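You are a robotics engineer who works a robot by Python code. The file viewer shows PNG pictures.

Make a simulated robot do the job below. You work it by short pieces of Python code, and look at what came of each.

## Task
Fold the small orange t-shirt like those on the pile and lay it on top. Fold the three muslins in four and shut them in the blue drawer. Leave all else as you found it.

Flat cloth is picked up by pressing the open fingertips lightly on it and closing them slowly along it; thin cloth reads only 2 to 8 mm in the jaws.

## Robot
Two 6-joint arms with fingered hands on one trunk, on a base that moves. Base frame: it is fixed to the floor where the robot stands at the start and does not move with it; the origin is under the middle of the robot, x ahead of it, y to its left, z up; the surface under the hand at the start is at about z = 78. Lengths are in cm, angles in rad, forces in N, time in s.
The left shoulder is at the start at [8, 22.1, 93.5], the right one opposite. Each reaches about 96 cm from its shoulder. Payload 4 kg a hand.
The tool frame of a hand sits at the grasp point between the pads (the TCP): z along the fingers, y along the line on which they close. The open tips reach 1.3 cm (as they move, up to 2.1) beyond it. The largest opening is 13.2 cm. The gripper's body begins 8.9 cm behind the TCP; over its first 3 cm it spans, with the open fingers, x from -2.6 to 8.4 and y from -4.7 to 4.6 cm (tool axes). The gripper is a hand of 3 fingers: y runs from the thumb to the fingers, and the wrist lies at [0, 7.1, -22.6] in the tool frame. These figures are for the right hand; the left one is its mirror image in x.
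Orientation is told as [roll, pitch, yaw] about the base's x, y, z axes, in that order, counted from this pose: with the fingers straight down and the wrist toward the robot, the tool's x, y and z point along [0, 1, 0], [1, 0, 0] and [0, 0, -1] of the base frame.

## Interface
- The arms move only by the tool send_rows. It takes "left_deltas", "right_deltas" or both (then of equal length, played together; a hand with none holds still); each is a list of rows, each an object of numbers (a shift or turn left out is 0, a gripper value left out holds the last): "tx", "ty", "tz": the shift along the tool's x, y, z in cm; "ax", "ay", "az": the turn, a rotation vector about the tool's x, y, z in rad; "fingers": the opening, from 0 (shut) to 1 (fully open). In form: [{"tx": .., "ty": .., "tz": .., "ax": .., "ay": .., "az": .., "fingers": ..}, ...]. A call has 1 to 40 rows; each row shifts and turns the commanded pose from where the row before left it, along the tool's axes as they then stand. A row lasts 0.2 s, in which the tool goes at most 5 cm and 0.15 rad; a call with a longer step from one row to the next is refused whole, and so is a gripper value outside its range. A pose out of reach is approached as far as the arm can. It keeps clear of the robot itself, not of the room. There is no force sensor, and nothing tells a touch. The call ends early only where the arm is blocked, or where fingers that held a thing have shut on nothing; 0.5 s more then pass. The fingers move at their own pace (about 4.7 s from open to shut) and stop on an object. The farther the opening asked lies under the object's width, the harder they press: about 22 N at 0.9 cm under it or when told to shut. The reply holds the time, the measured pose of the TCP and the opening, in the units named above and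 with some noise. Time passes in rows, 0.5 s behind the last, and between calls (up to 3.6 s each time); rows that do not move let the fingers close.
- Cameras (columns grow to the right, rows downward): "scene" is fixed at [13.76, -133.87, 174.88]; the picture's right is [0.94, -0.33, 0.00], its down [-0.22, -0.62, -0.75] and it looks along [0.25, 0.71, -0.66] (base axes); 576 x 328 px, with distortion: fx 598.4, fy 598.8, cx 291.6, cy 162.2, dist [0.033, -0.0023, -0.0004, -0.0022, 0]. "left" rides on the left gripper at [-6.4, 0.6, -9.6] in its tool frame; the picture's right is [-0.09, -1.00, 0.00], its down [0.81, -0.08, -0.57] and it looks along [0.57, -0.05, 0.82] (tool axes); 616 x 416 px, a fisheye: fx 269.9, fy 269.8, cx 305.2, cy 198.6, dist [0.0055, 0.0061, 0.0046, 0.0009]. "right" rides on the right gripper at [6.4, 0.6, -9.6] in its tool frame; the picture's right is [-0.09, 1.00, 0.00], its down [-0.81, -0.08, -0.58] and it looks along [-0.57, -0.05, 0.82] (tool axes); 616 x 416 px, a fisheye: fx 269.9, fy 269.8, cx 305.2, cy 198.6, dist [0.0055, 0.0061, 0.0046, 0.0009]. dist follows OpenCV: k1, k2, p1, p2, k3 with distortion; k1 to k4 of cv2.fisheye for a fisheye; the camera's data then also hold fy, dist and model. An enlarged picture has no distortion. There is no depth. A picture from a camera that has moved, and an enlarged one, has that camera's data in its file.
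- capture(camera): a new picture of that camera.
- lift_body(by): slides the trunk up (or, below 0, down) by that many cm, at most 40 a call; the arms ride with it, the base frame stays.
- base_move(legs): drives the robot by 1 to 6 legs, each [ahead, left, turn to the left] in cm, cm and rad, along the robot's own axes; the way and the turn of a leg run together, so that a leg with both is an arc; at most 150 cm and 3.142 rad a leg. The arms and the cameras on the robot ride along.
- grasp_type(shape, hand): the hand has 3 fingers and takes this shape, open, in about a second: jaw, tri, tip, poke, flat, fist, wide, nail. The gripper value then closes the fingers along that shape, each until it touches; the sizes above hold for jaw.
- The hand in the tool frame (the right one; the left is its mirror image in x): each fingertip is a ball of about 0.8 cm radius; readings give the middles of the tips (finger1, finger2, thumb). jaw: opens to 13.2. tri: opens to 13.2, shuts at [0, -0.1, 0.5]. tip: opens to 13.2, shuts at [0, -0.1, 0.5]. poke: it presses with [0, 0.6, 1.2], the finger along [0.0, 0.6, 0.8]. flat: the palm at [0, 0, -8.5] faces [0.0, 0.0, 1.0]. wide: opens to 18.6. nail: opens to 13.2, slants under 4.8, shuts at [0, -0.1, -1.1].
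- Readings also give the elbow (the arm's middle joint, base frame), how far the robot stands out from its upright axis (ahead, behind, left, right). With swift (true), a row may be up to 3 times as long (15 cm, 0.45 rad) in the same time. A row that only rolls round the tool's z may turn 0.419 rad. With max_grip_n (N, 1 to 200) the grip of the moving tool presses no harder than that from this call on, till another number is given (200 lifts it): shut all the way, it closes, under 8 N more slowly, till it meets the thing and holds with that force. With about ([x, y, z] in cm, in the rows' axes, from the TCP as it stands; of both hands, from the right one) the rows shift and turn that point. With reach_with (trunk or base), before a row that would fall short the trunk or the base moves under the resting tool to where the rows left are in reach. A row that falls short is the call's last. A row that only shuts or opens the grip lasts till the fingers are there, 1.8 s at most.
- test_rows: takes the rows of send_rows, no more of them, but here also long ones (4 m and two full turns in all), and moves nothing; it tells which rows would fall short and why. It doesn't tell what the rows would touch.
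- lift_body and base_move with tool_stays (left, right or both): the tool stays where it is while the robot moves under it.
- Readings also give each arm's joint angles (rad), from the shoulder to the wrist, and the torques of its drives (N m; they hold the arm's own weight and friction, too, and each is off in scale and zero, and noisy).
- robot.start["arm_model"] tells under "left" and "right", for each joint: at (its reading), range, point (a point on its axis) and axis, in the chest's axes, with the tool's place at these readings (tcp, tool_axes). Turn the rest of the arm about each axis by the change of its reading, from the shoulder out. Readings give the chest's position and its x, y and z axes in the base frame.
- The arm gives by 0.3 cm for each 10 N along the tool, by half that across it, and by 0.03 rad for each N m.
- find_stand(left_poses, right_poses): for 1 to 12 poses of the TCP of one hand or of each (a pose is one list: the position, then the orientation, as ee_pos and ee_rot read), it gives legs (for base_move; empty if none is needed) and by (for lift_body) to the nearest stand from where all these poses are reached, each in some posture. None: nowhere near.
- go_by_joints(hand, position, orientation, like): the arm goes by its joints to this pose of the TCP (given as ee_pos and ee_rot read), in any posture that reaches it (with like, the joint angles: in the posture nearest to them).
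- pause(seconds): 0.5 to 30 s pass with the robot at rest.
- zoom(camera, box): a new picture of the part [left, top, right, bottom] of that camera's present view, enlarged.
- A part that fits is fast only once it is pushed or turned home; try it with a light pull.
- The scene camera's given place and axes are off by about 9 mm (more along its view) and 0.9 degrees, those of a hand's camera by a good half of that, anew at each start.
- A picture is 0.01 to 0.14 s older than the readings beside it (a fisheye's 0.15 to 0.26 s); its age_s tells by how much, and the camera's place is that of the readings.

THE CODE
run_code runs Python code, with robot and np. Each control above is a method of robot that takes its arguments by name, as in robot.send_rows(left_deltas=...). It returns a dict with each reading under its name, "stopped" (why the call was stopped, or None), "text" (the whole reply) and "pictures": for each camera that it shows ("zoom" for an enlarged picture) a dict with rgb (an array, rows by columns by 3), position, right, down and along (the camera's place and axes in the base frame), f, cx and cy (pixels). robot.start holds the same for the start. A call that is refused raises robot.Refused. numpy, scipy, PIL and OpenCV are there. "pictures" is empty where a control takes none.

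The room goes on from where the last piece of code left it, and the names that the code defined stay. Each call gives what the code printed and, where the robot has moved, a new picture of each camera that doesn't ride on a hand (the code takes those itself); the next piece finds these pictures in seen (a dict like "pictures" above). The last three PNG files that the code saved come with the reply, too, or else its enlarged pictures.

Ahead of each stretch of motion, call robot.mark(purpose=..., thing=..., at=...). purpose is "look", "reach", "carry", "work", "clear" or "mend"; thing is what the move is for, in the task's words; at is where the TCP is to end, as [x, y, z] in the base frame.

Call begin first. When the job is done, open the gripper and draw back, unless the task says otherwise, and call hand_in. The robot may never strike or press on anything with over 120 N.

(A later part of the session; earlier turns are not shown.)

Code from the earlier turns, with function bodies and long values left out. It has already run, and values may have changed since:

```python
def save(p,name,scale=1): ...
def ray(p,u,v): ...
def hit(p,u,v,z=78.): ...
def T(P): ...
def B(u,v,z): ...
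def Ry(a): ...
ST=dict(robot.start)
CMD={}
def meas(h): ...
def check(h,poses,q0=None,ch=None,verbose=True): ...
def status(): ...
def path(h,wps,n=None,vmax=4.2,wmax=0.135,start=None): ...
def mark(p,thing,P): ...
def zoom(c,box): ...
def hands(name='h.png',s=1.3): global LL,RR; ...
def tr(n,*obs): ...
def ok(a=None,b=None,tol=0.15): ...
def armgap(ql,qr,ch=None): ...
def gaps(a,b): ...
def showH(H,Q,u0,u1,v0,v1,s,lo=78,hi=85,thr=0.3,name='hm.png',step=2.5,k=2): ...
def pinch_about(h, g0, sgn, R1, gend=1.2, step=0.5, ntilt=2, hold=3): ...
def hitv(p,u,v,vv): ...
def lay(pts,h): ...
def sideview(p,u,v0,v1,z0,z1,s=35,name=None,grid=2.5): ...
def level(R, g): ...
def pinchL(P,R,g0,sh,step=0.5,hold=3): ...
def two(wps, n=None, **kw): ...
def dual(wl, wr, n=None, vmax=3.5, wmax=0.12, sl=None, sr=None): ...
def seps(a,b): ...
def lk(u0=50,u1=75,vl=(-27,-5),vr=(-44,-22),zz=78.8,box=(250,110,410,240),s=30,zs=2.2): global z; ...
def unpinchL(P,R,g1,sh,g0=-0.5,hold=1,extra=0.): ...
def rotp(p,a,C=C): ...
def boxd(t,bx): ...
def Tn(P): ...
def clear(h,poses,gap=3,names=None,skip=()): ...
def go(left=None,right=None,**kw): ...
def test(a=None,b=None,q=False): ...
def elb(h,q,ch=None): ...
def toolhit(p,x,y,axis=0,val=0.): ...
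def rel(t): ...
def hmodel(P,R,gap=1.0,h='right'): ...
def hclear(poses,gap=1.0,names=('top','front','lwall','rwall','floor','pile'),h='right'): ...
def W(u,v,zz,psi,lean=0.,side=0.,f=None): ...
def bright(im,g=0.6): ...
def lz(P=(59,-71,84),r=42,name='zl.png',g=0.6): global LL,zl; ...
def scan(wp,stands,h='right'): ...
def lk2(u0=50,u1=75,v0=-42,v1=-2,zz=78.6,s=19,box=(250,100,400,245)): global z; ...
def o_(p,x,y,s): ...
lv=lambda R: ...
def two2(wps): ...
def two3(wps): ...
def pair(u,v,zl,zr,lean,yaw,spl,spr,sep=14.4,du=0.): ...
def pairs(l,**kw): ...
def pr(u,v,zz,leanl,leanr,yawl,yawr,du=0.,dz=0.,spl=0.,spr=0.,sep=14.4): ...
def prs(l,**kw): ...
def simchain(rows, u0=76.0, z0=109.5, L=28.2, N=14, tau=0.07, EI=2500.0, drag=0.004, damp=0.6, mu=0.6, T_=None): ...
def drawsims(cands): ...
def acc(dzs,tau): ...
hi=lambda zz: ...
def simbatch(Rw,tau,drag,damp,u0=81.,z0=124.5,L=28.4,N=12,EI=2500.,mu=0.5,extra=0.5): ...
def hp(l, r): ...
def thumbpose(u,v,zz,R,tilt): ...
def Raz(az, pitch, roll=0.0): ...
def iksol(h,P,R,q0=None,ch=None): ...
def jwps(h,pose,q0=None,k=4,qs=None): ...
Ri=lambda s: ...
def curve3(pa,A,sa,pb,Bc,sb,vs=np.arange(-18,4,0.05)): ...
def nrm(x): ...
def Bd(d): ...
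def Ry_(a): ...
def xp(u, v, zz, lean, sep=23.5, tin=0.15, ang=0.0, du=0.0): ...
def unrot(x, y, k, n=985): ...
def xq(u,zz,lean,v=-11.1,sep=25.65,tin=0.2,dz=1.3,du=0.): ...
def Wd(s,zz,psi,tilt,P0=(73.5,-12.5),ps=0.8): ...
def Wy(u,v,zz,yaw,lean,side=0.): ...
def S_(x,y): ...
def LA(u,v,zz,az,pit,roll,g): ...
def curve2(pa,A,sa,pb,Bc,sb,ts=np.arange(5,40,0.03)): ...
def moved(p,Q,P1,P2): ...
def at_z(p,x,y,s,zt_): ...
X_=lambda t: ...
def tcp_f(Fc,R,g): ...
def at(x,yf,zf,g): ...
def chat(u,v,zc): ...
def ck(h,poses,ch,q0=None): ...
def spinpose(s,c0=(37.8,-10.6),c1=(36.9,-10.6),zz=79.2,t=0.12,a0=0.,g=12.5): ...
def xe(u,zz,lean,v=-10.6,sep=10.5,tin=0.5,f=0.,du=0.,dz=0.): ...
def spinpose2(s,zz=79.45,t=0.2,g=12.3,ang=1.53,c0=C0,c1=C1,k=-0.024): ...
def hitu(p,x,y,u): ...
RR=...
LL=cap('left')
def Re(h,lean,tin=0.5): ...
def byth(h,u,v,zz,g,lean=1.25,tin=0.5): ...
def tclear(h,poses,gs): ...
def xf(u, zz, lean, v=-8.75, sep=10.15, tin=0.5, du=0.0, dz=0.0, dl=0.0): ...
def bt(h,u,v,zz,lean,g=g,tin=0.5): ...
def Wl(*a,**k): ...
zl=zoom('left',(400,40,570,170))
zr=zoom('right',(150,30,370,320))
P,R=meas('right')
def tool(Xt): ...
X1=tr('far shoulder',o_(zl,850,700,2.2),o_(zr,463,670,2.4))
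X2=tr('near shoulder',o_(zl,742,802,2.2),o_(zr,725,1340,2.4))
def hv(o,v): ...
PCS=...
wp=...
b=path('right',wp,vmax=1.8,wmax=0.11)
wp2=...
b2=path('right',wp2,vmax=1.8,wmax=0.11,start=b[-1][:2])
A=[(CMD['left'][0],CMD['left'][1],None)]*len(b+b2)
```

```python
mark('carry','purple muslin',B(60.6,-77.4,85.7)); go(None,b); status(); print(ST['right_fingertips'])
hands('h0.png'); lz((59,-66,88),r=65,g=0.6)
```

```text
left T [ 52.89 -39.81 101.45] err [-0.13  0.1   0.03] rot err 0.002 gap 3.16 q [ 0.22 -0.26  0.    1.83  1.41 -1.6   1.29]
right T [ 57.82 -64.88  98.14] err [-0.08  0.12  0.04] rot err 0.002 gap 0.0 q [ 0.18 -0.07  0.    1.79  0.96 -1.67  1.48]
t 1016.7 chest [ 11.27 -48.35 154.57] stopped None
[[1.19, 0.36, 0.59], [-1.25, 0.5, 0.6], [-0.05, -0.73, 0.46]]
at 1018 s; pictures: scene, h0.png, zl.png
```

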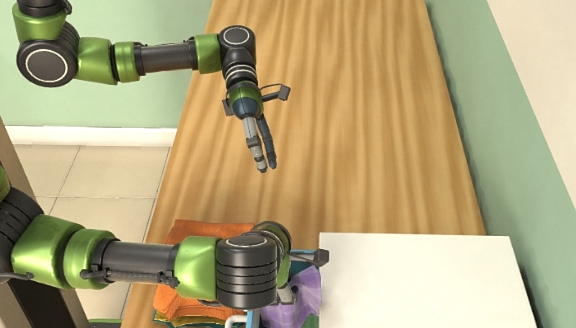

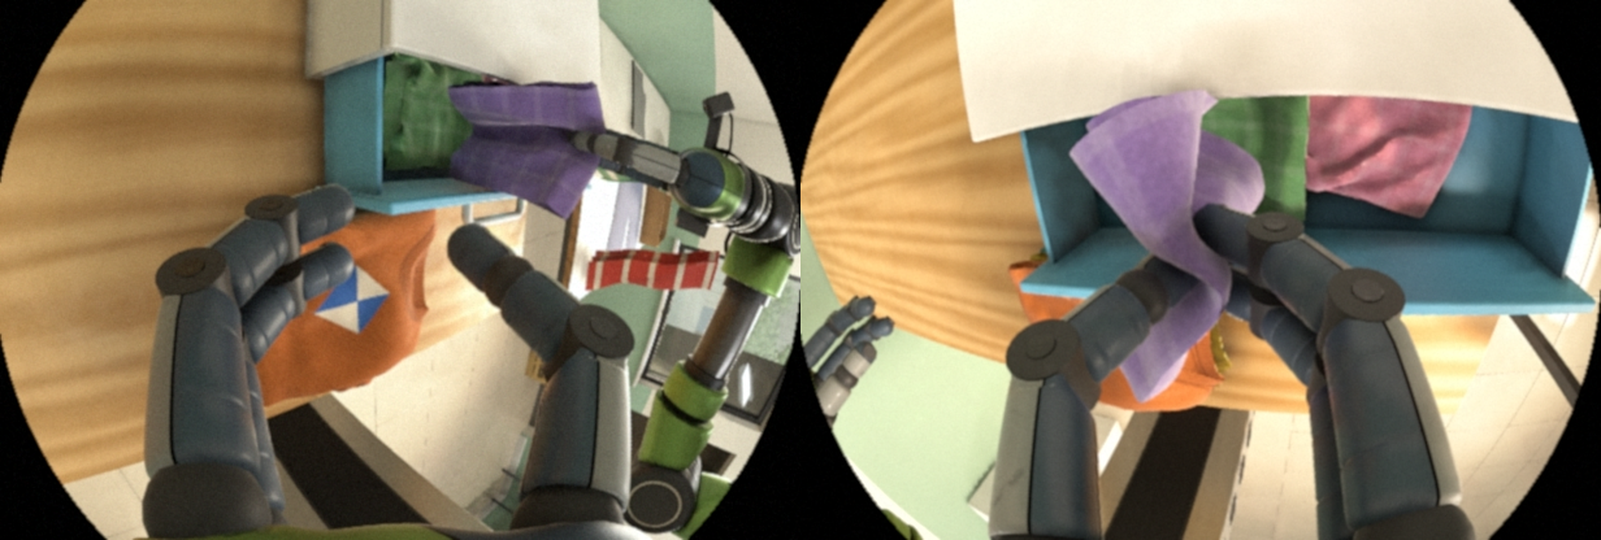

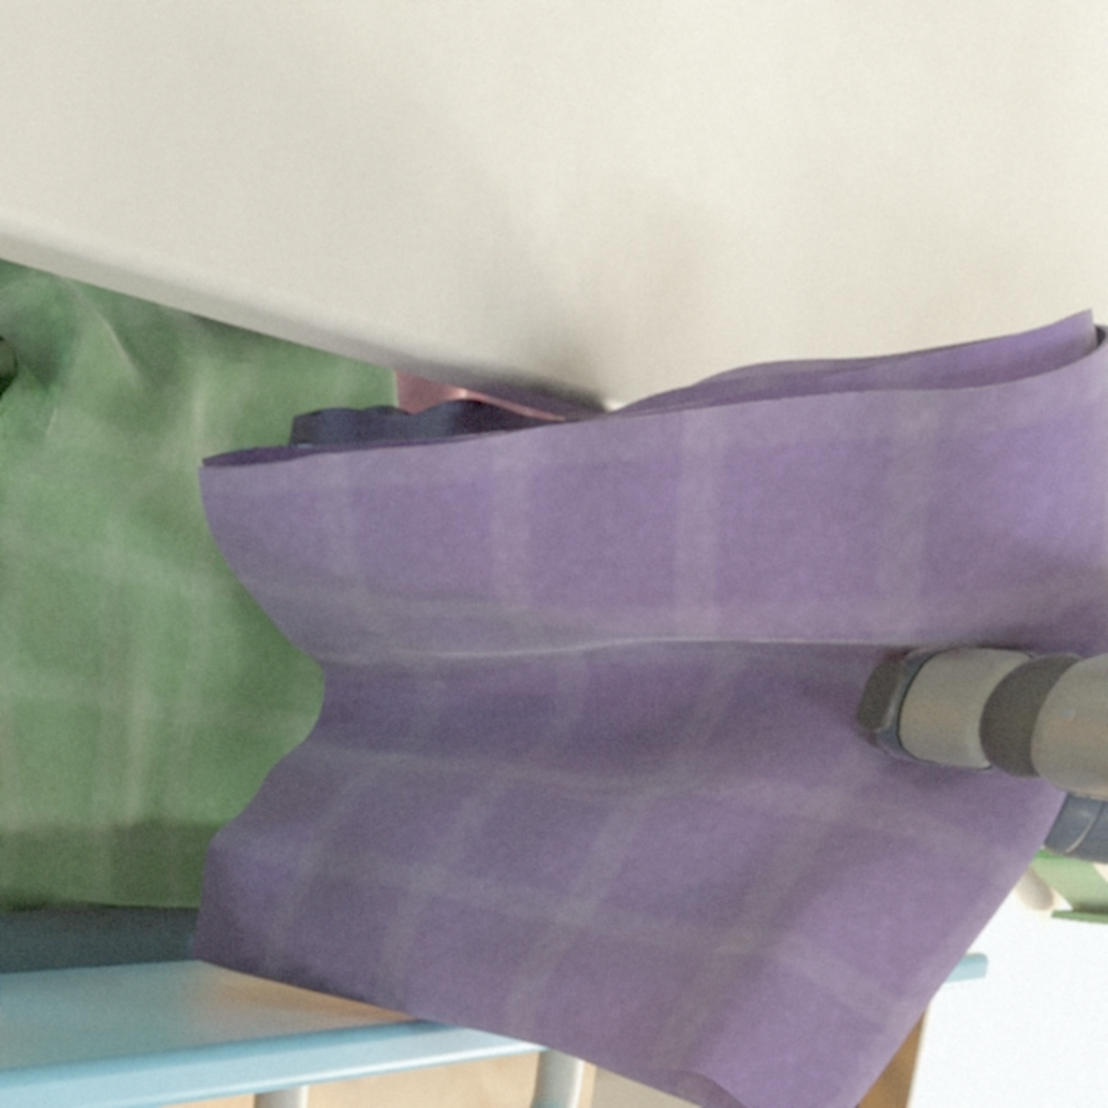

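```python
wp2=[Wl(59.3,-65.7,97.8,0,0.22,0.34),Wl(59.8,-68.3,96.0,0,0.22,0.46),Wl(60.0,-71.5,93.5,0,0.22,0.55),Wl(60.1,-73.3,91.6,0,0.22,0.57)]
b=path('right',wp2,vmax=1.7,wmax=0.11)
print(len(b),hclear(b))
if ok(None,b) and test(None,b):
    go(None,b); status(); print(ST['right_fingertips'])
    hands('h0.png'); lz((59,-69,86),r=55,g=0.6)
```

```text
9 {'top': (0.7, 8, 0), 'front': (4.8, 8, 15), 'lwall': (15.8, 0, 20), 'rwall': (9.2, 8, 5), 'floor': (8.9, 8, 10), 'pile': (11.9, 0, 10)}
right maxerr 0.01 margins [1.37 1.09 0.8  1.69 0.22 1.54] dq 0.09 elbow zmin 116.9 qend [ 0.5   0.13  0.    1.24  1.16 -1.79  1.07]
left T [ 52.91 -39.84 101.45] err [-0.11  0.06  0.03] rot err 0.002 gap 3.16 q [ 0.22 -0.26  0.    1.83  1.41 -1.6   1.29]
right T [ 60.05 -73.26  91.66] err [-0.05  0.04  0.06] rot err 0.004 gap 0.0 q [ 0.5   0.12  0.    1.26  1.16 -1.8   1.08]
t 1023.3 chest [ 11.31 -48.41 154.57] stopped None
[[1.19, 0.36, 0.59], [-1.25, 0.5, 0.6], [-0.05, -0.73, 0.46]]
at 1024 s; pictures: scene, h0.png, zl.png
```

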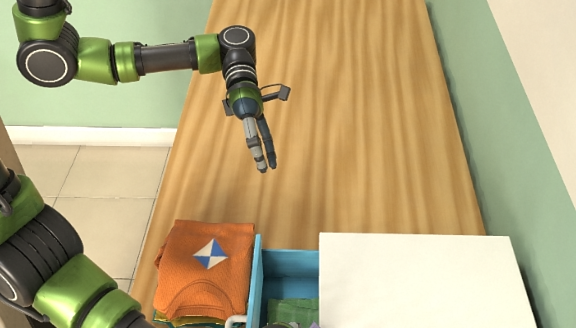

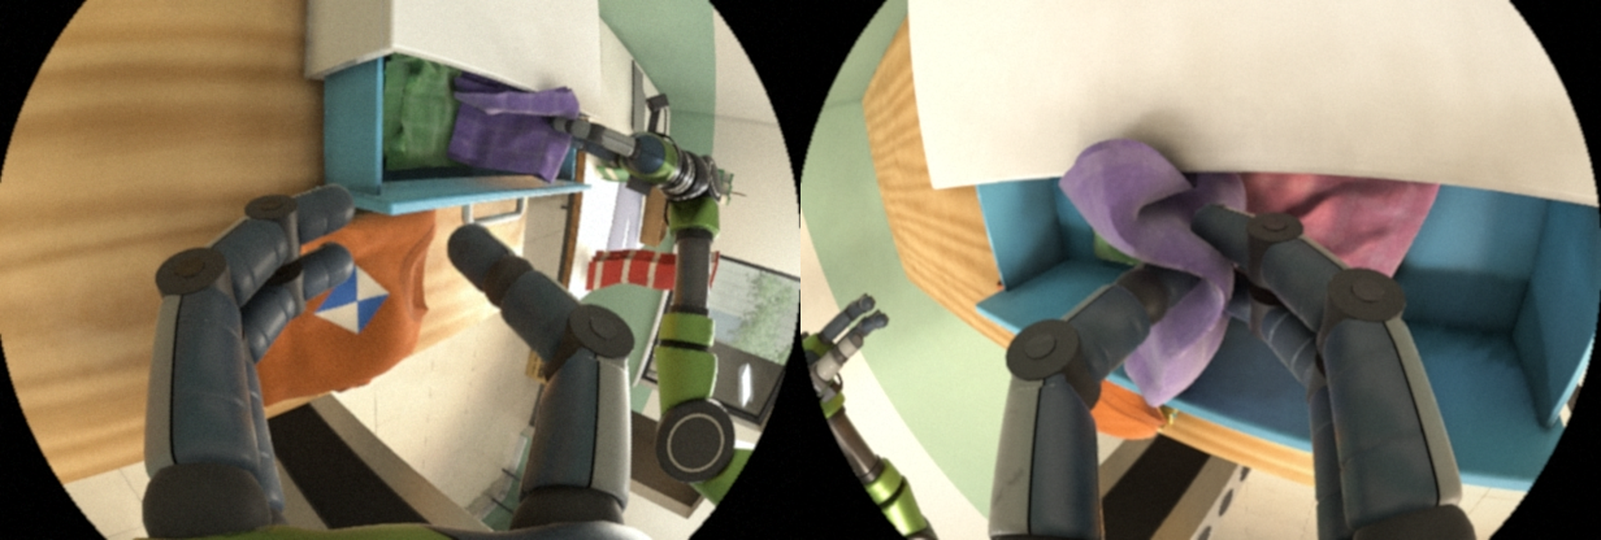

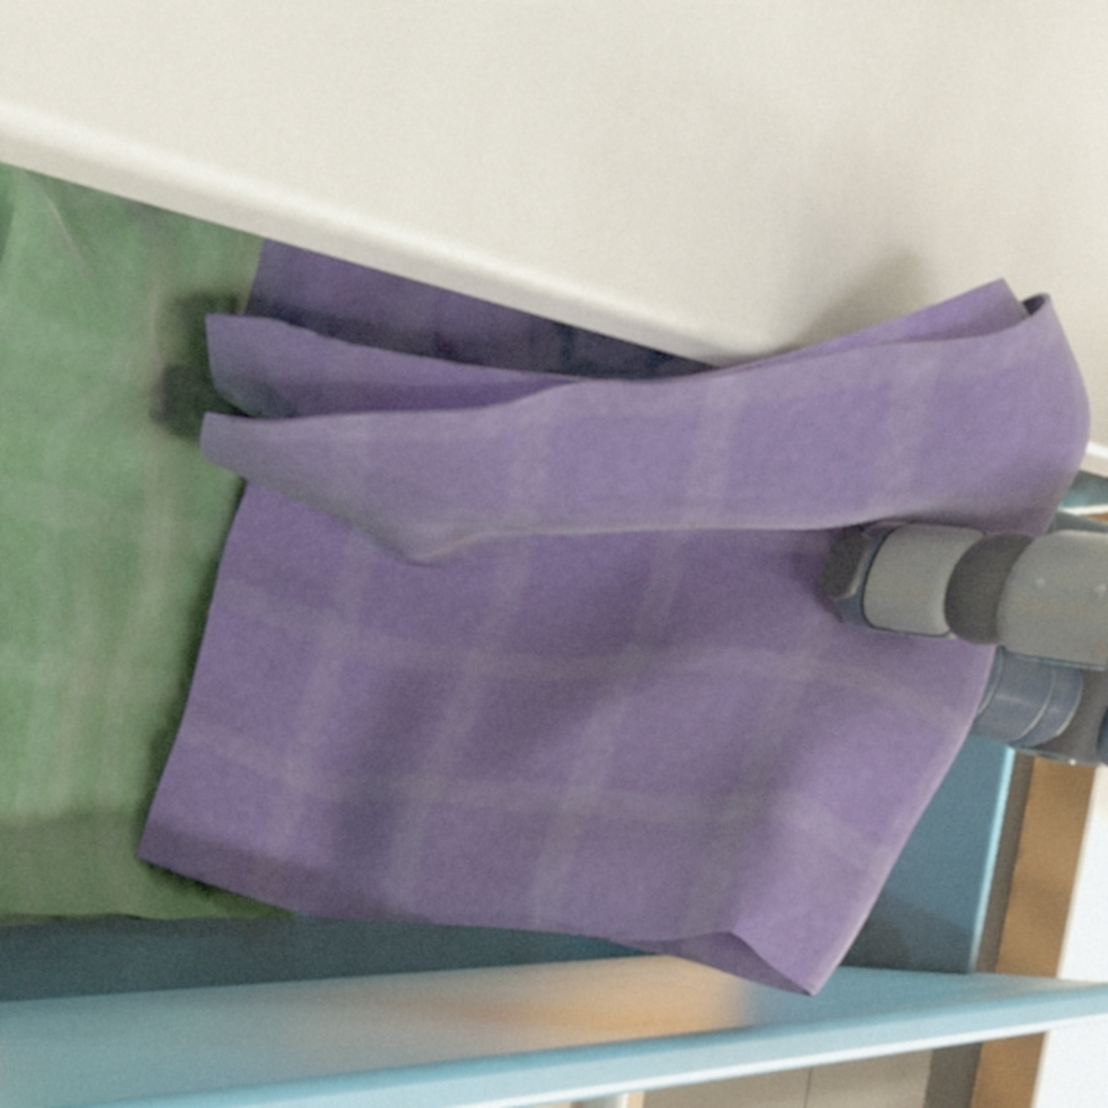

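```python
zr=zoom('right',(170,80,380,320)); save(bright(zr['rgb'],0.7),'zr.png',2.0)
for nm,xy in (('near low corner',(140,858)),('A',(190,735)),('B',(215,590)),('valley low',(247,485)),('top corner',(205,415)),('2nd corner',(207,316)),('bottom at case',(265,240)),('bulge',(410,560)),('bulge2',(700,530)),('edge mid',(550,385)),('case touch',(740,368)),('shoulder',(1045,295)),('inner shoulder',(1003,280)),('near shoulder',(812,993))):
    o=o_(zl,*xy,1.8); print(nm,[np.round(T(hit(*o,zz)),1) for zz in (84,87,90,93,95)])
tr('shoulder',o_(zl,1088,420,1.8),o_(RR,1060-801,180,1.3)); tr('near shoulder',o_(zl,812,993,1.8),o_(RR,1155-801,405,1.3))
print(T(RR['position']))
```

```text
near low corner [array([ 55. , -61.9,  84. ]), array([ 55.2, -58.5,  87. ]), array([ 55.3, -55.1,  90. ]), array([ 55.5, -51.7,  93. ]), array([ 55.6, -49.4,  95. ])]
A [array([ 57.1, -63.2,  84. ]), array([ 57. , -59.6,  87. ]), array([ 57., -56.,  90.]), array([ 56.9, -52.5,  93. ]), array([ 56.8, -50.1,  95. ])]
B [array([ 59.6, -63.7,  84. ]), array([ 59.2, -60. ,  87. ]), array([ 58.9, -56.4,  90. ]), array([ 58.5, -52.8,  93. ]), array([ 58.2, -50.4,  95. ])]
valley low [array([ 61.4, -64.4,  84. ]), array([ 60.8, -60.7,  87. ]), array([ 60.2, -57. ,  90. ]), array([ 59.6, -53.3,  93. ]), array([ 59.2, -50.8,  95. ])]
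top corner [array([ 62.4, -63.1,  84. ]), array([ 61.7, -59.6,  87. ]), array([ 61., -56.,  90.]), array([ 60.3, -52.5,  93. ]), array([ 59.8, -50.1,  95. ])]
2nd corner [array([ 63.9, -63.1,  84. ]), array([ 63. , -59.5,  87. ]), array([ 62.2, -56. ,  90. ]), array([ 61.3, -52.4,  93. ]), array([ 60.7, -50. ,  95. ])]
bottom at case [array([ 65.3, -64.5,  84. ]), array([ 64.2, -60.8,  87. ]), array([ 63.2, -57.1,  90. ]), array([ 62.2, -53.4,  93. ]), array([ 61.5, -50.9,  95. ])]
bulge [array([ 60.5, -69.6,  84. ]), array([ 60. , -65.2,  87. ]), array([ 59.5, -60.9,  90. ]), array([ 59. , -56.6,  93. ]), array([ 58.7, -53.8,  95. ])]
bulge2 [array([ 61.8, -80.7,  84. ]), array([ 61.1, -75.1,  87. ]), array([ 60.5, -69.5,  90. ]), array([ 59.9, -63.9,  93. ]), array([ 59.5, -60.2,  95. ])]
edge mid [array([ 64. , -73.9,  84. ]), array([ 63.1, -69.1,  87. ]), array([ 62.2, -64.3,  90. ]), array([ 61.3, -59.5,  93. ]), array([ 60.8, -56.3,  95. ])]
case touch [array([ 65.2, -81.6,  84. ]), array([ 64.1, -75.9,  87. ]), array([ 63.1, -70.2,  90. ]), array([ 62.1, -64.5,  93. ]), array([ 61.4, -60.7,  95. ])]
shoulder [array([ 68.7, -97.5,  84. ]), array([ 67.2, -90. ,  87. ]), array([ 65.8, -82.4,  90. ]), array([ 64.4, -74.8,  93. ]), array([ 63.4, -69.8,  95. ])]
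inner shoulder [array([ 68.7, -94.7,  84. ]), array([ 67.2, -87.5,  87. ]), array([ 65.8, -80.3,  90. ]), array([ 64.4, -73. ,  93. ]), array([ 63.4, -68.2,  95. ])]
near shoulder [array([ 50.8, -89.8,  84. ]), array([ 51.4, -83.1,  87. ]), array([ 52.1, -76.5,  90. ]), array([ 52.7, -69.8,  93. ]), array([ 53.2, -65.4,  95. ])]
shoulder [ 62.79 -71.71  95.17] [0.94 0.94]
near shoulder [ 52.81 -70.42  92.55] [0.21 0.21]
[ 64.71 -78.85 100.49]
at 1028 s; pictures: zr.png
```

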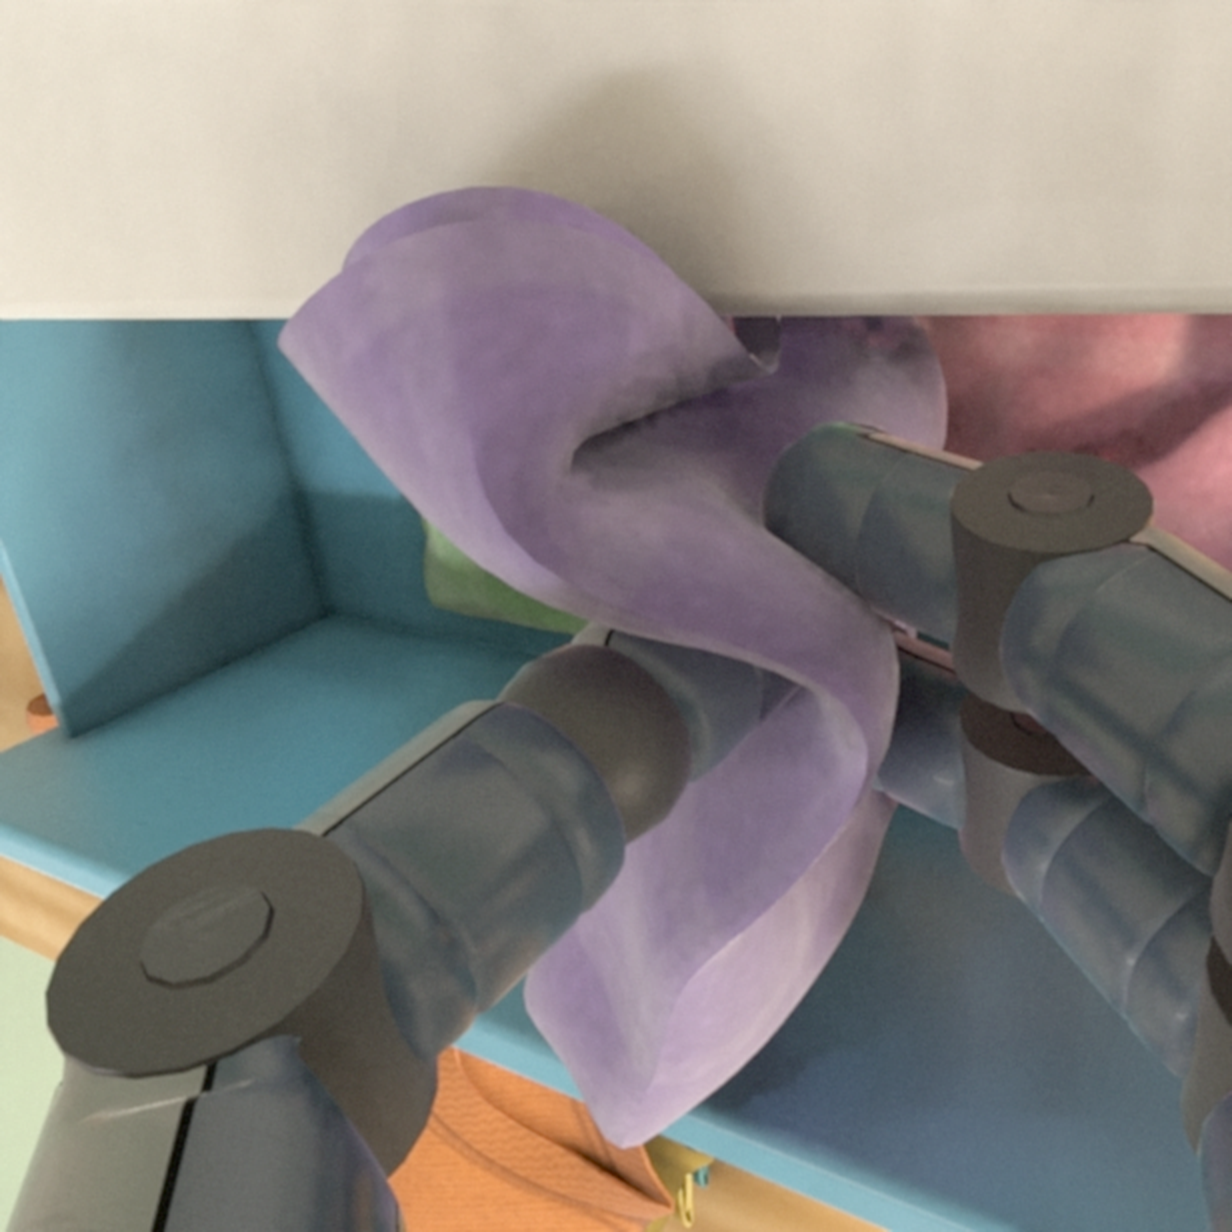

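```python
wp=[Wl(59.5,-75,89.6,0,0.15,0.53),Wl(59.1,-76.7,87.3,0,0.1,0.43),Wl(59.3,-77.7,85.1,0,0.08,0.33)]
b=path('right',wp,vmax=1.5,wmax=0.09)
print(len(b),hclear(b),clear('right',b,skip=(3,4,5,6,7,8)))
if ok(None,b) and test(None,b):
    go(None,b); status(); print(ST['right_fingertips'])
    hands('h0.png'); lz((59,-71,85),r=50,g=0.6)
```

```text
8 {'top': (0.8, 0, 0), 'front': (3.9, 4, 17), 'lwall': (21.6, 0, 20), 'rwall': (4.2, 7, 5), 'floor': (2.8, 7, 10), 'pile': (13.5, 0, 20)} {'pile': (27.8, 7, 2), 'case': (7.3, 7, 2), 'front': (7.8, 7, 2), 'lwall': (36.9, 7, 1), 'rwall': (9.5, 7, 2), 'top': (7.2, 7, 2), 'floor': (17.6, 7, 2)}
right maxerr 0.01 margins [1.36 1.28 1.   1.71 0.19 1.93] dq 0.05 elbow zmin 117.9 qend [ 0.48  0.22  0.    1.03  0.88 -1.71  0.99]
left T [ 52.91 -39.84 101.45] err [-0.11  0.06  0.03] rot err 0.002 gap 3.16 q [ 0.22 -0.26  0.    1.83  1.41 -1.6   1.29]
right T [ 59.22 -77.69  85.14] err [-0.08  0.01  0.04] rot err 0.006 gap 0.0 q [ 0.48  0.22  0.    1.05  0.88 -1.72  1.  ]
t 1033.5 chest [ 11.32 -48.41 154.57] stopped None
[[1.19, 0.36, 0.59], [-1.25, 0.5, 0.6], [-0.05, -0.73, 0.46]]
at 1034 s; pictures: scene, h0.png, zl.png
```

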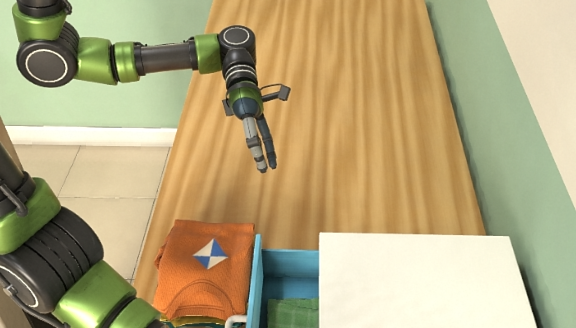

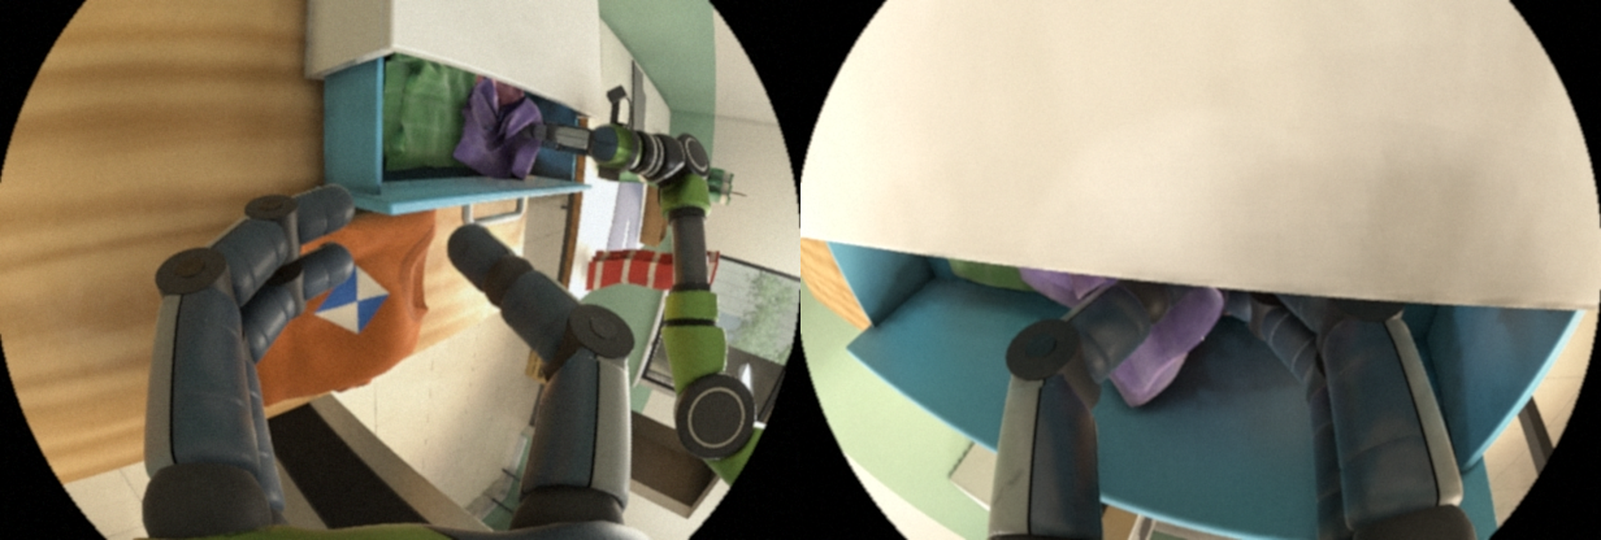

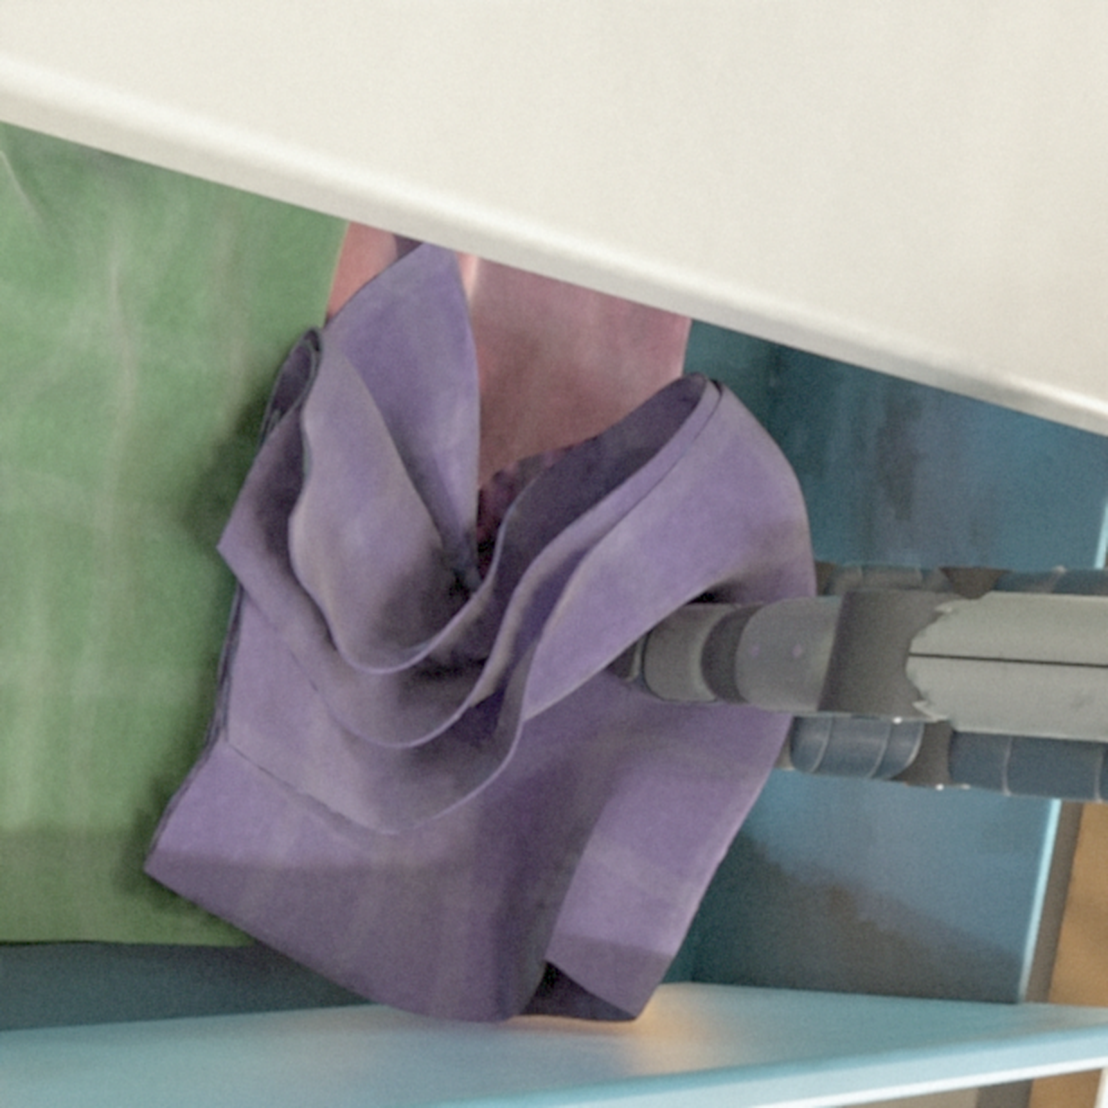

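```python
wp=[Wl(58.0,-77,86.6,0.25,0.06,0.33),Wl(57.4,-74.8,90,0.3,0.05,0.35),Wl(57.3,-70.5,94.3,0.3,0.05,0.3),Wl(57.2,-65.5,98.2,0.28,0.05,0.2),Wl(57.2,-62,100.3,0.25,0.05,0.15)]
b=path('right',wp,vmax=2.0,wmax=0.09)
A=[(CMD['left'][0],CMD['left'][1],None)]*len(b)
print(len(b),hclear(b),gaps(A,b))
if ok(None,b) and test(None,b):
    mark('mend','purple muslin',wp[-1][0]); go(None,b); status(); print(ST['right_fingertips'])
    hands('h0.png'); lz((58,-62,92),r=70,g=0.6)
```

```text
16 {'top': (1.6, 0, 44), 'front': (1.7, 4, 15), 'lwall': (14.7, 15, 20), 'rwall': (4.2, 1, 5), 'floor': (2.8, 0, 10), 'pile': (11.3, 10, 10)} (14.0, 8, 7)
right maxerr 0.00 margins [1.38 1.09 0.68 1.89 0.3  1.09] dq 0.10 elbow zmin 116.9 qend [ 0.01 -0.06  0.    1.89  0.77 -1.58  1.91]
left T [ 52.92 -39.8  101.44] err [-0.1   0.11  0.02] rot err 0.002 gap 3.16 q [ 0.22 -0.26  0.    1.83  1.41 -1.6   1.29]
right T [ 57.19 -61.92 100.32] err [-0.01  0.08  0.02] rot err 0.009 gap 0.0 q [ 0.01 -0.06  0.    1.89  0.78 -1.58  1.92]
t 1041.5 chest [ 11.29 -48.33 154.57] stopped None
[[1.19, 0.36, 0.59], [-1.25, 0.5, 0.6], [-0.05, -0.73, 0.46]]
at 1042 s; pictures: scene, h0.png, zl.png
```

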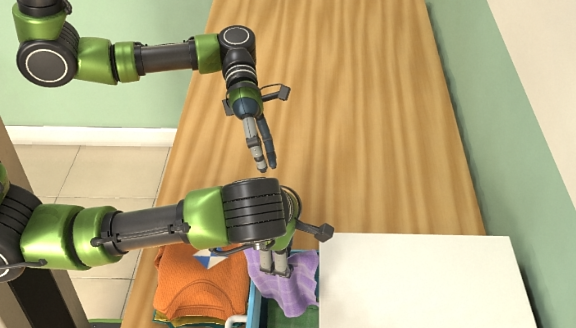

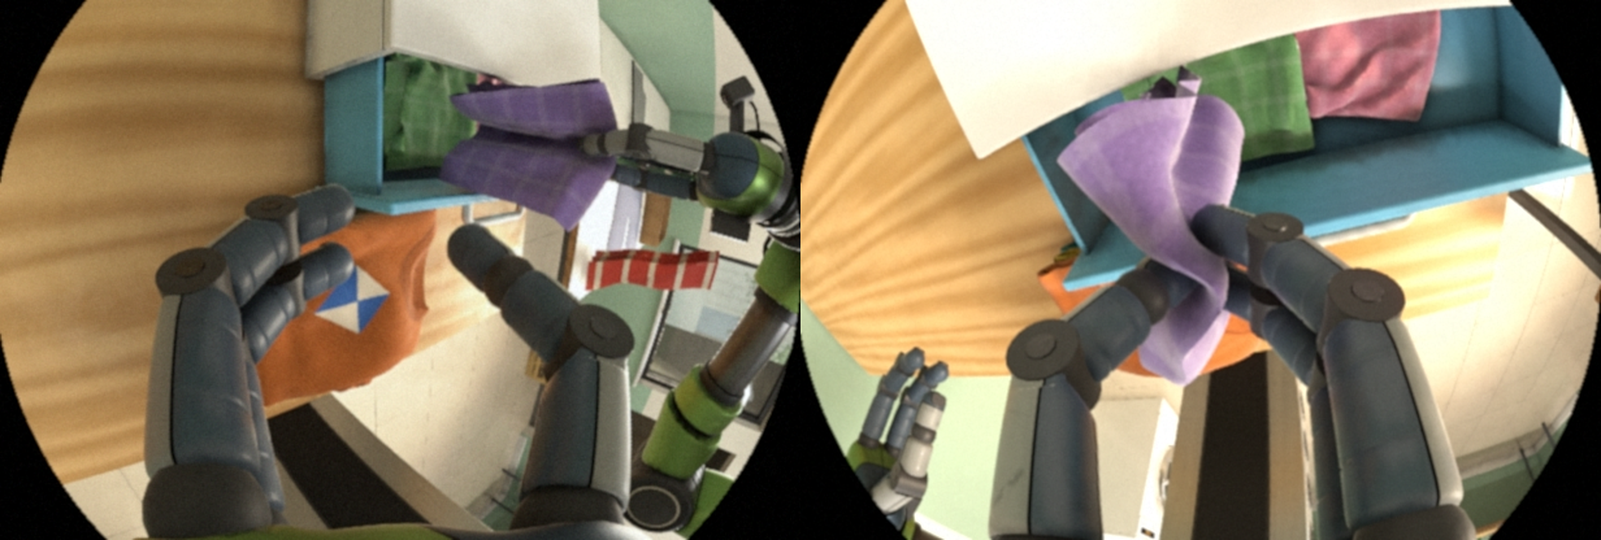

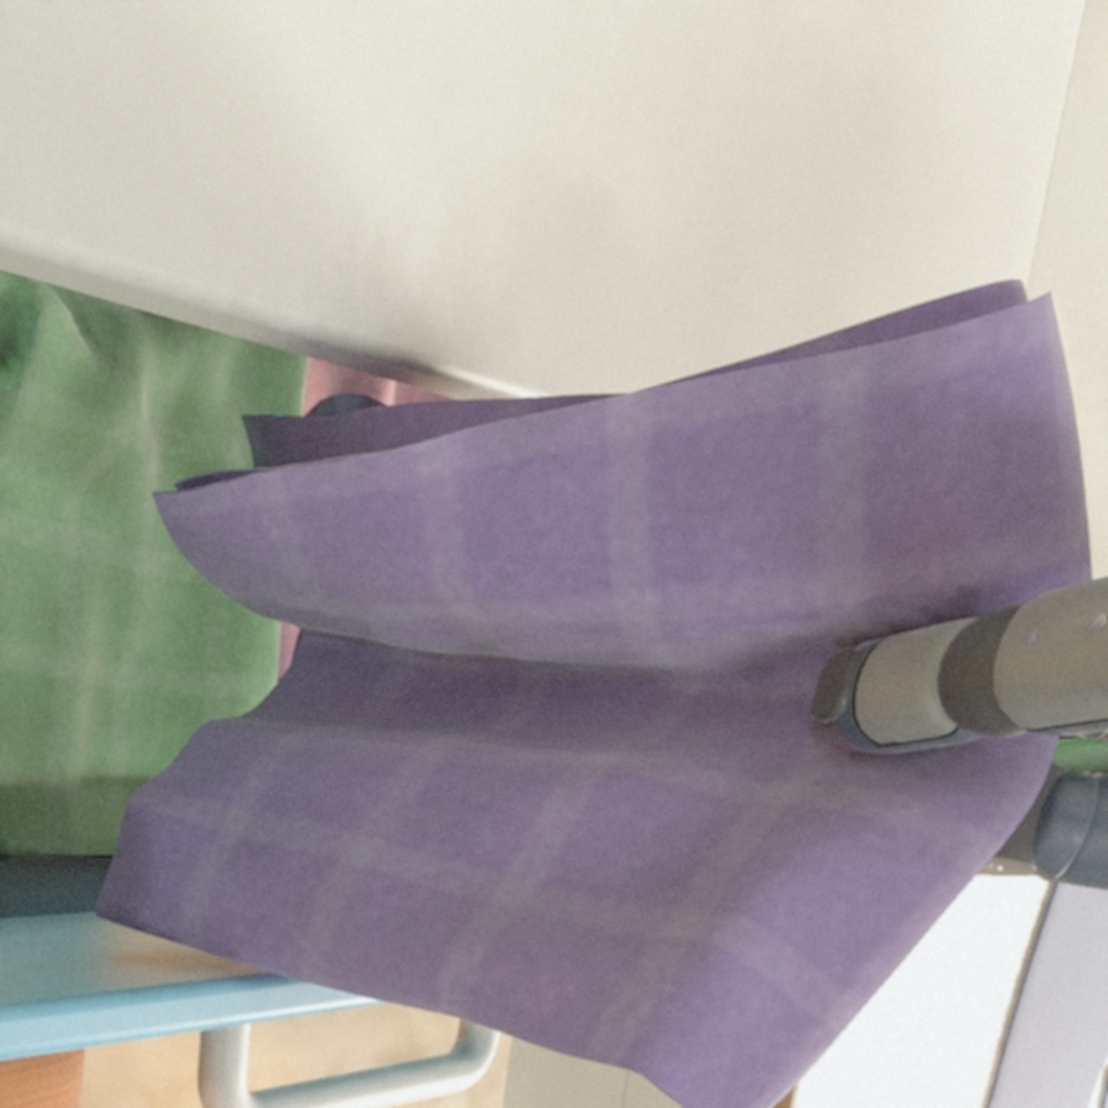

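```python
wp=[Wl(57.5,-61.3,98.0,0.42,0.06,0.28),Wl(57.5,-64.5,95.6,0.45,0.08,0.45),Wl(57.3,-67.7,92.9,0.45,0.1,0.57),Wl(57.3,-70.5,89.8,0.42,0.12,0.62),Wl(57.7,-72.6,87.3,0.33,0.16,0.6),Wl(59.5,-75,86.2,0.15,0.2,0.55),Wl(60.7,-78,85.4,0.0,0.22,0.42)]
for p in wp: print(np.round(T(p[0]),1),{k:v[0] for k,v in hclear([p]).items()},np.round(Tn(np.array([[4.3,-3.3,-1.5],[-6.4,-4.3,-0.8]])@p[1].T+p[0]),1).tolist())
b=path('right',wp,vmax=1.7,wmax=0.1); check('right',b); print(clear('right',b,skip=(3,4,5,6,7,8)),min(elb('right',q) for q in check('right',b,verbose=False)[0]))
```

```text
[ 57.5 -61.3  98. ] {'top': 6.2, 'front': 6.1, 'lwall': 12.8, 'rwall': 24.2, 'floor': 15.7, 'pile': 10.8} [[62.7, -60.5, 99.9], [53.4, -55.1, 100.1]]
[ 57.5 -64.5  95.6] {'top': 4.6, 'front': 4.1, 'lwall': 14.2, 'rwall': 19.3, 'floor': 13.1, 'pile': 9.0} [[62.7, -64.2, 97.7], [53.6, -58.6, 98.7]]
[ 57.3 -67.7  92.9] {'top': 4.2, 'front': 2.3, 'lwall': 16.3, 'rwall': 14.2, 'floor': 10.2, 'pile': 8.3} [[62.5, -67.7, 95.1], [53.4, -62.2, 96.7]]
[ 57.3 -70.5  89.8] {'top': 3.2, 'front': 0.5, 'lwall': 18.5, 'rwall': 9.6, 'floor': 7.1, 'pile': 9.2} [[62.4, -70.5, 92.2], [53.2, -65.2, 93.7]]
[ 57.7 -72.6  87.3] {'top': 1.4, 'front': 1.0, 'lwall': 20.5, 'rwall': 7.2, 'floor': 4.7, 'pile': 10.7} [[62.6, -72.3, 90.1], [53.0, -67.4, 90.6]]
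[ 59.5 -75.   86.2] {'top': 1.6, 'front': 2.9, 'lwall': 22.5, 'rwall': 6.1, 'floor': 3.6, 'pile': 13.4} [[63.9, -73.9, 89.5], [53.8, -70.2, 88.4]]
[ 60.7 -78.   85.4] {'top': 1.6, 'front': 3.8, 'lwall': 24.4, 'rwall': 3.7, 'floor': 2.8, 'pile': 15.3} [[64.6, -75.8, 88.8], [54.3, -73.7, 86.4]]
right maxerr 0.01 margins [1.33 1.06 0.69 1.62 0.32 1.05] dq 0.11 elbow zmin 116.9 qend [ 0.53  0.23  0.    0.99  0.99 -1.68  0.87]
{'pile': (24.9, 8, 2), 'case': (6.8, 15, 2), 'front': (4.4, 13, 2), 'lwall': (30.7, 3, 2), 'rwall': (6.9, 13, 2), 'top': (6.8, 14, 2), 'floor': (15.1, 13, 2)} 17.027292215720284
at 1042 s; pictures: none, as the robot has not moved
```

```python
b=path('right',wp[:3],vmax=1.6,wmax=0.09)
if ok(None,b) and test(None,b):
    mark('carry','purple muslin',B(60.7,-78,85.4)); go(None,b); status(); print(ST['right_fingertips'])
    hands('h0.png'); lz((58,-64,87),r=60,g=0.6)
```

```text
right maxerr 0.01 margins [1.48 1.06 0.69 1.66 0.45 1.05] dq 0.08 elbow zmin 116.9 qend [ 0.39 -0.03  0.    1.47  1.21 -1.55  1.62]
left T [ 52.91 -39.83 101.44] err [-0.1   0.08  0.02] rot err 0.002 gap 3.16 q [ 0.22 -0.26  0.    1.83  1.41 -1.6   1.29]
right T [ 57.3  -67.61  92.97] err [0.   0.09 0.07] rot err 0.003 gap 0.0 q [ 0.38 -0.03  0.    1.48  1.21 -1.54  1.62]
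t 1048.3 chest [ 11.29 -48.39 154.57] stopped None
[[1.19, 0.36, 0.59], [-1.25, 0.5, 0.6], [-0.05, -0.73, 0.46]]
at 1049 s; pictures: scene, h0.png, zl.png
```

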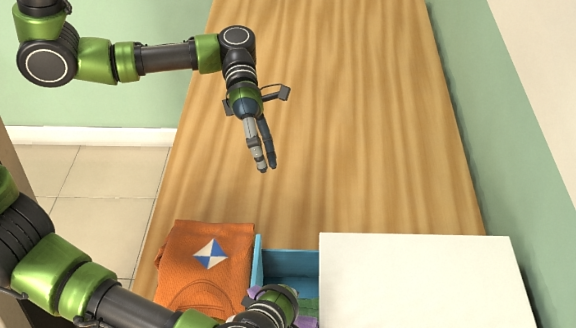

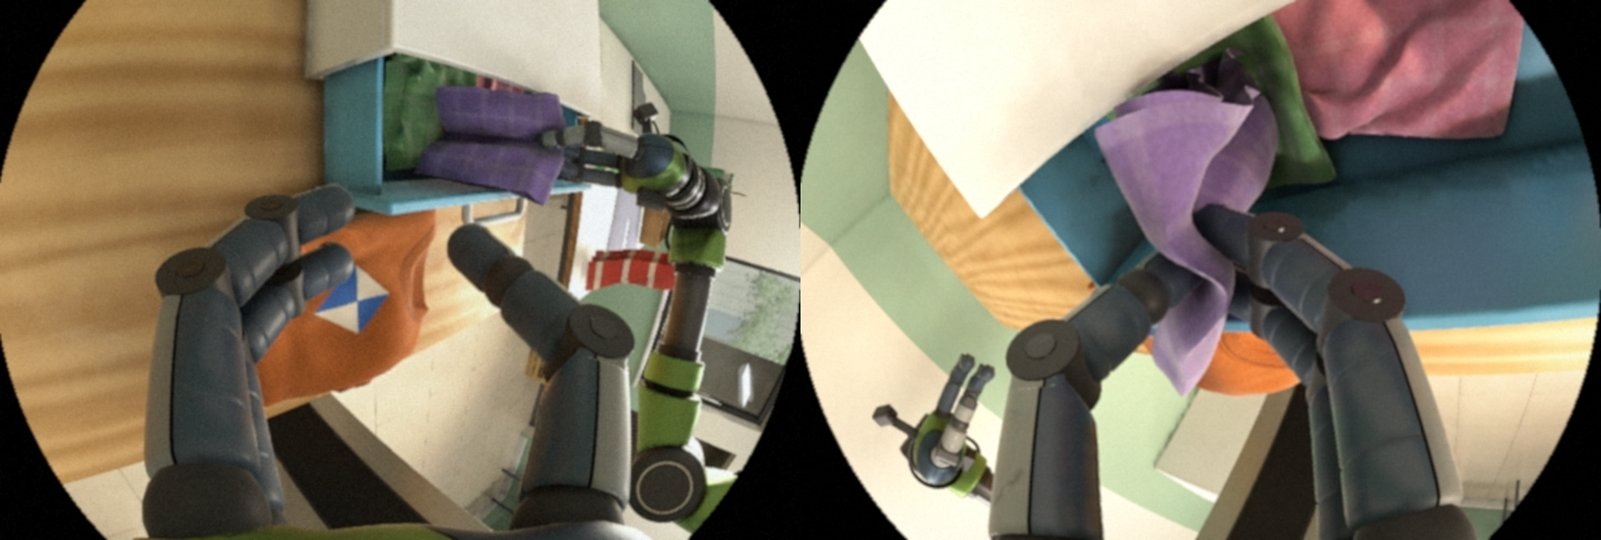

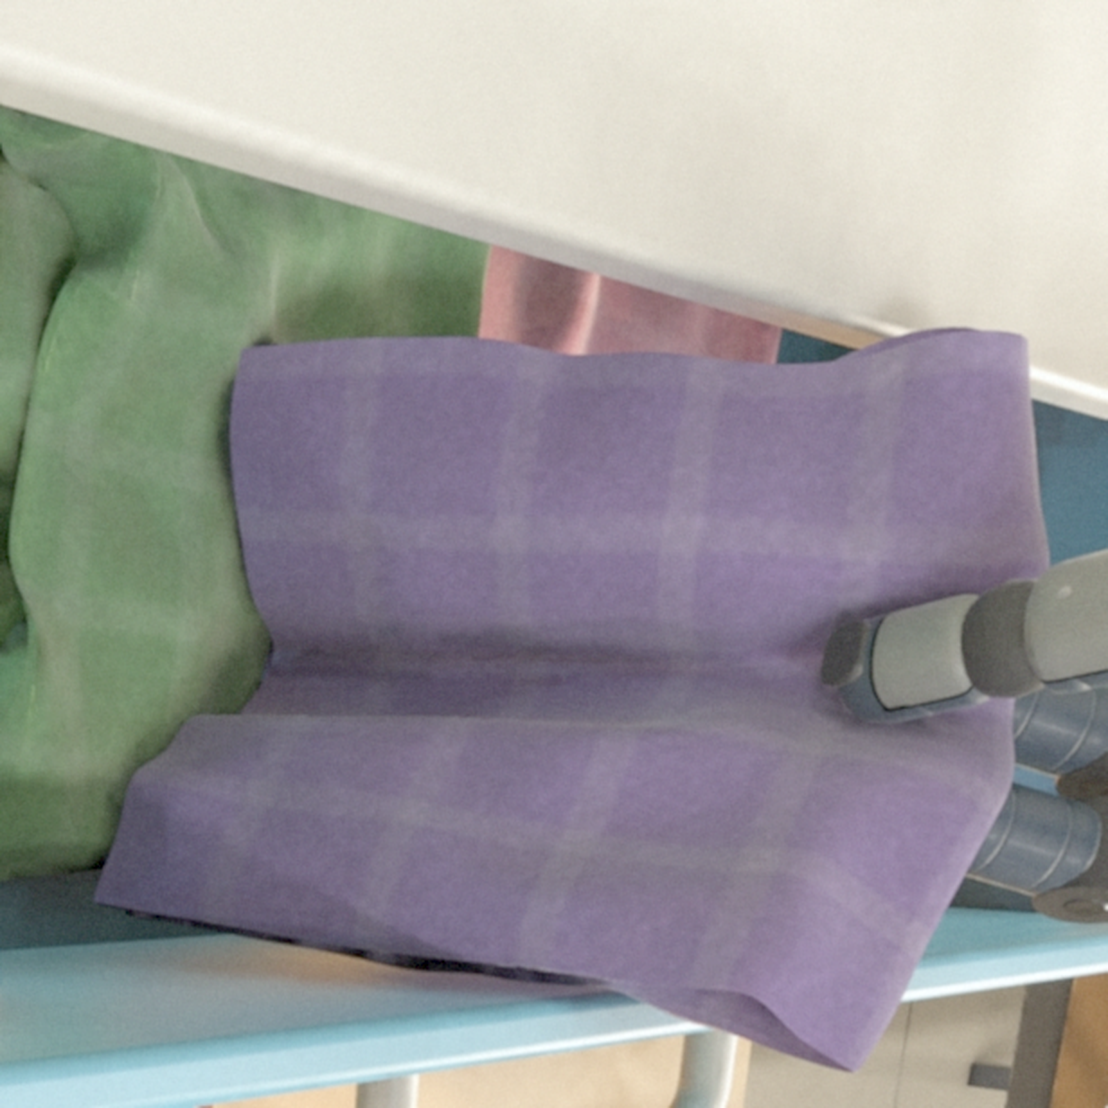

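```python
zr=zoom('right',(250,5,400,155)); save(bright(zr['rgb'],0.55),'zr.png',2.0)
for nm,xy in (('near low corner',(97,902)),('A',(135,775)),('B',(192,715)),('valley',(272,650)),('D',(240,520)),('far corner',(243,348)),('edge2',(540,352)),('edge4',(850,360)),('shoulder',(1025,335))):
    o=o_(zl,*xy,1.8); print(nm,[np.round(T(hit(*o,zz)),1) for zz in (82,84,86,88,91,94)])
print(T(RR['position']))
```

```text
near low corner [array([ 53.2, -59.1,  82. ]), array([ 53.4, -57.2,  84. ]), array([ 53.7, -55.2,  86. ]), array([ 53.9, -53.3,  88. ]), array([ 54.2, -50.5,  91. ]), array([ 54.6, -47.6,  94. ])]
A [array([ 55.6, -60. ,  82. ]), array([ 55.6, -58.1,  84. ]), array([ 55.7, -56.1,  86. ]), array([ 55.7, -54.1,  88. ]), array([ 55.8, -51.1,  91. ]), array([ 55.9, -48.2,  94. ])]
B [array([ 56.7, -61.6,  82. ]), array([ 56.6, -59.5,  84. ]), array([ 56.6, -57.4,  86. ]), array([ 56.6, -55.3,  88. ]), array([ 56.6, -52.2,  91. ]), array([ 56.5, -49. ,  94. ])]
valley [array([ 57.9, -63.8,  82. ]), array([ 57.8, -61.6,  84. ]), array([ 57.7, -59.3,  86. ]), array([ 57.6, -57.1,  88. ]), array([ 57.4, -53.7,  91. ]), array([ 57.2, -50.3,  94. ])]
D [array([ 60.2, -62.8,  82. ]), array([ 60. , -60.6,  84. ]), array([ 59.7, -58.4,  86. ]), array([ 59.4, -56.2,  88. ]), array([ 59., -53.,  91.]), array([ 58.6, -49.7,  94. ])]
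far corner [array([ 63.2, -62.7,  82. ]), array([ 62.7, -60.5,  84. ]), array([ 62.2, -58.3,  86. ]), array([ 61.8, -56.2,  88. ]), array([ 61. , -52.9,  91. ]), array([ 60.3, -49.6,  94. ])]
edge2 [array([ 64.2, -72.2,  82. ]), array([ 63.6, -69.3,  84. ]), array([ 63.1, -66.5,  86. ]), array([ 62.5, -63.6,  88. ]), array([ 61.6, -59.3,  91. ]), array([ 60.8, -55. ,  94. ])]
edge4 [array([ 65.5, -85.8,  82. ]), array([ 64.8, -82. ,  84. ]), array([ 64.2, -78.1,  86. ]), array([ 63.5, -74.3,  88. ]), array([ 62.5, -68.5,  91. ]), array([ 61.5, -62.8,  94. ])]
shoulder [array([ 67.2, -95.8,  82. ]), array([ 66.4, -91.2,  84. ]), array([ 65.6, -86.7,  86. ]), array([ 64.8, -82.1,  88. ]), array([ 63.6, -75.3,  91. ]), array([ 62.5, -68.4,  94. ])]
[ 62.49 -75.31  99.63]
at 1053 s; pictures: zr.png
```

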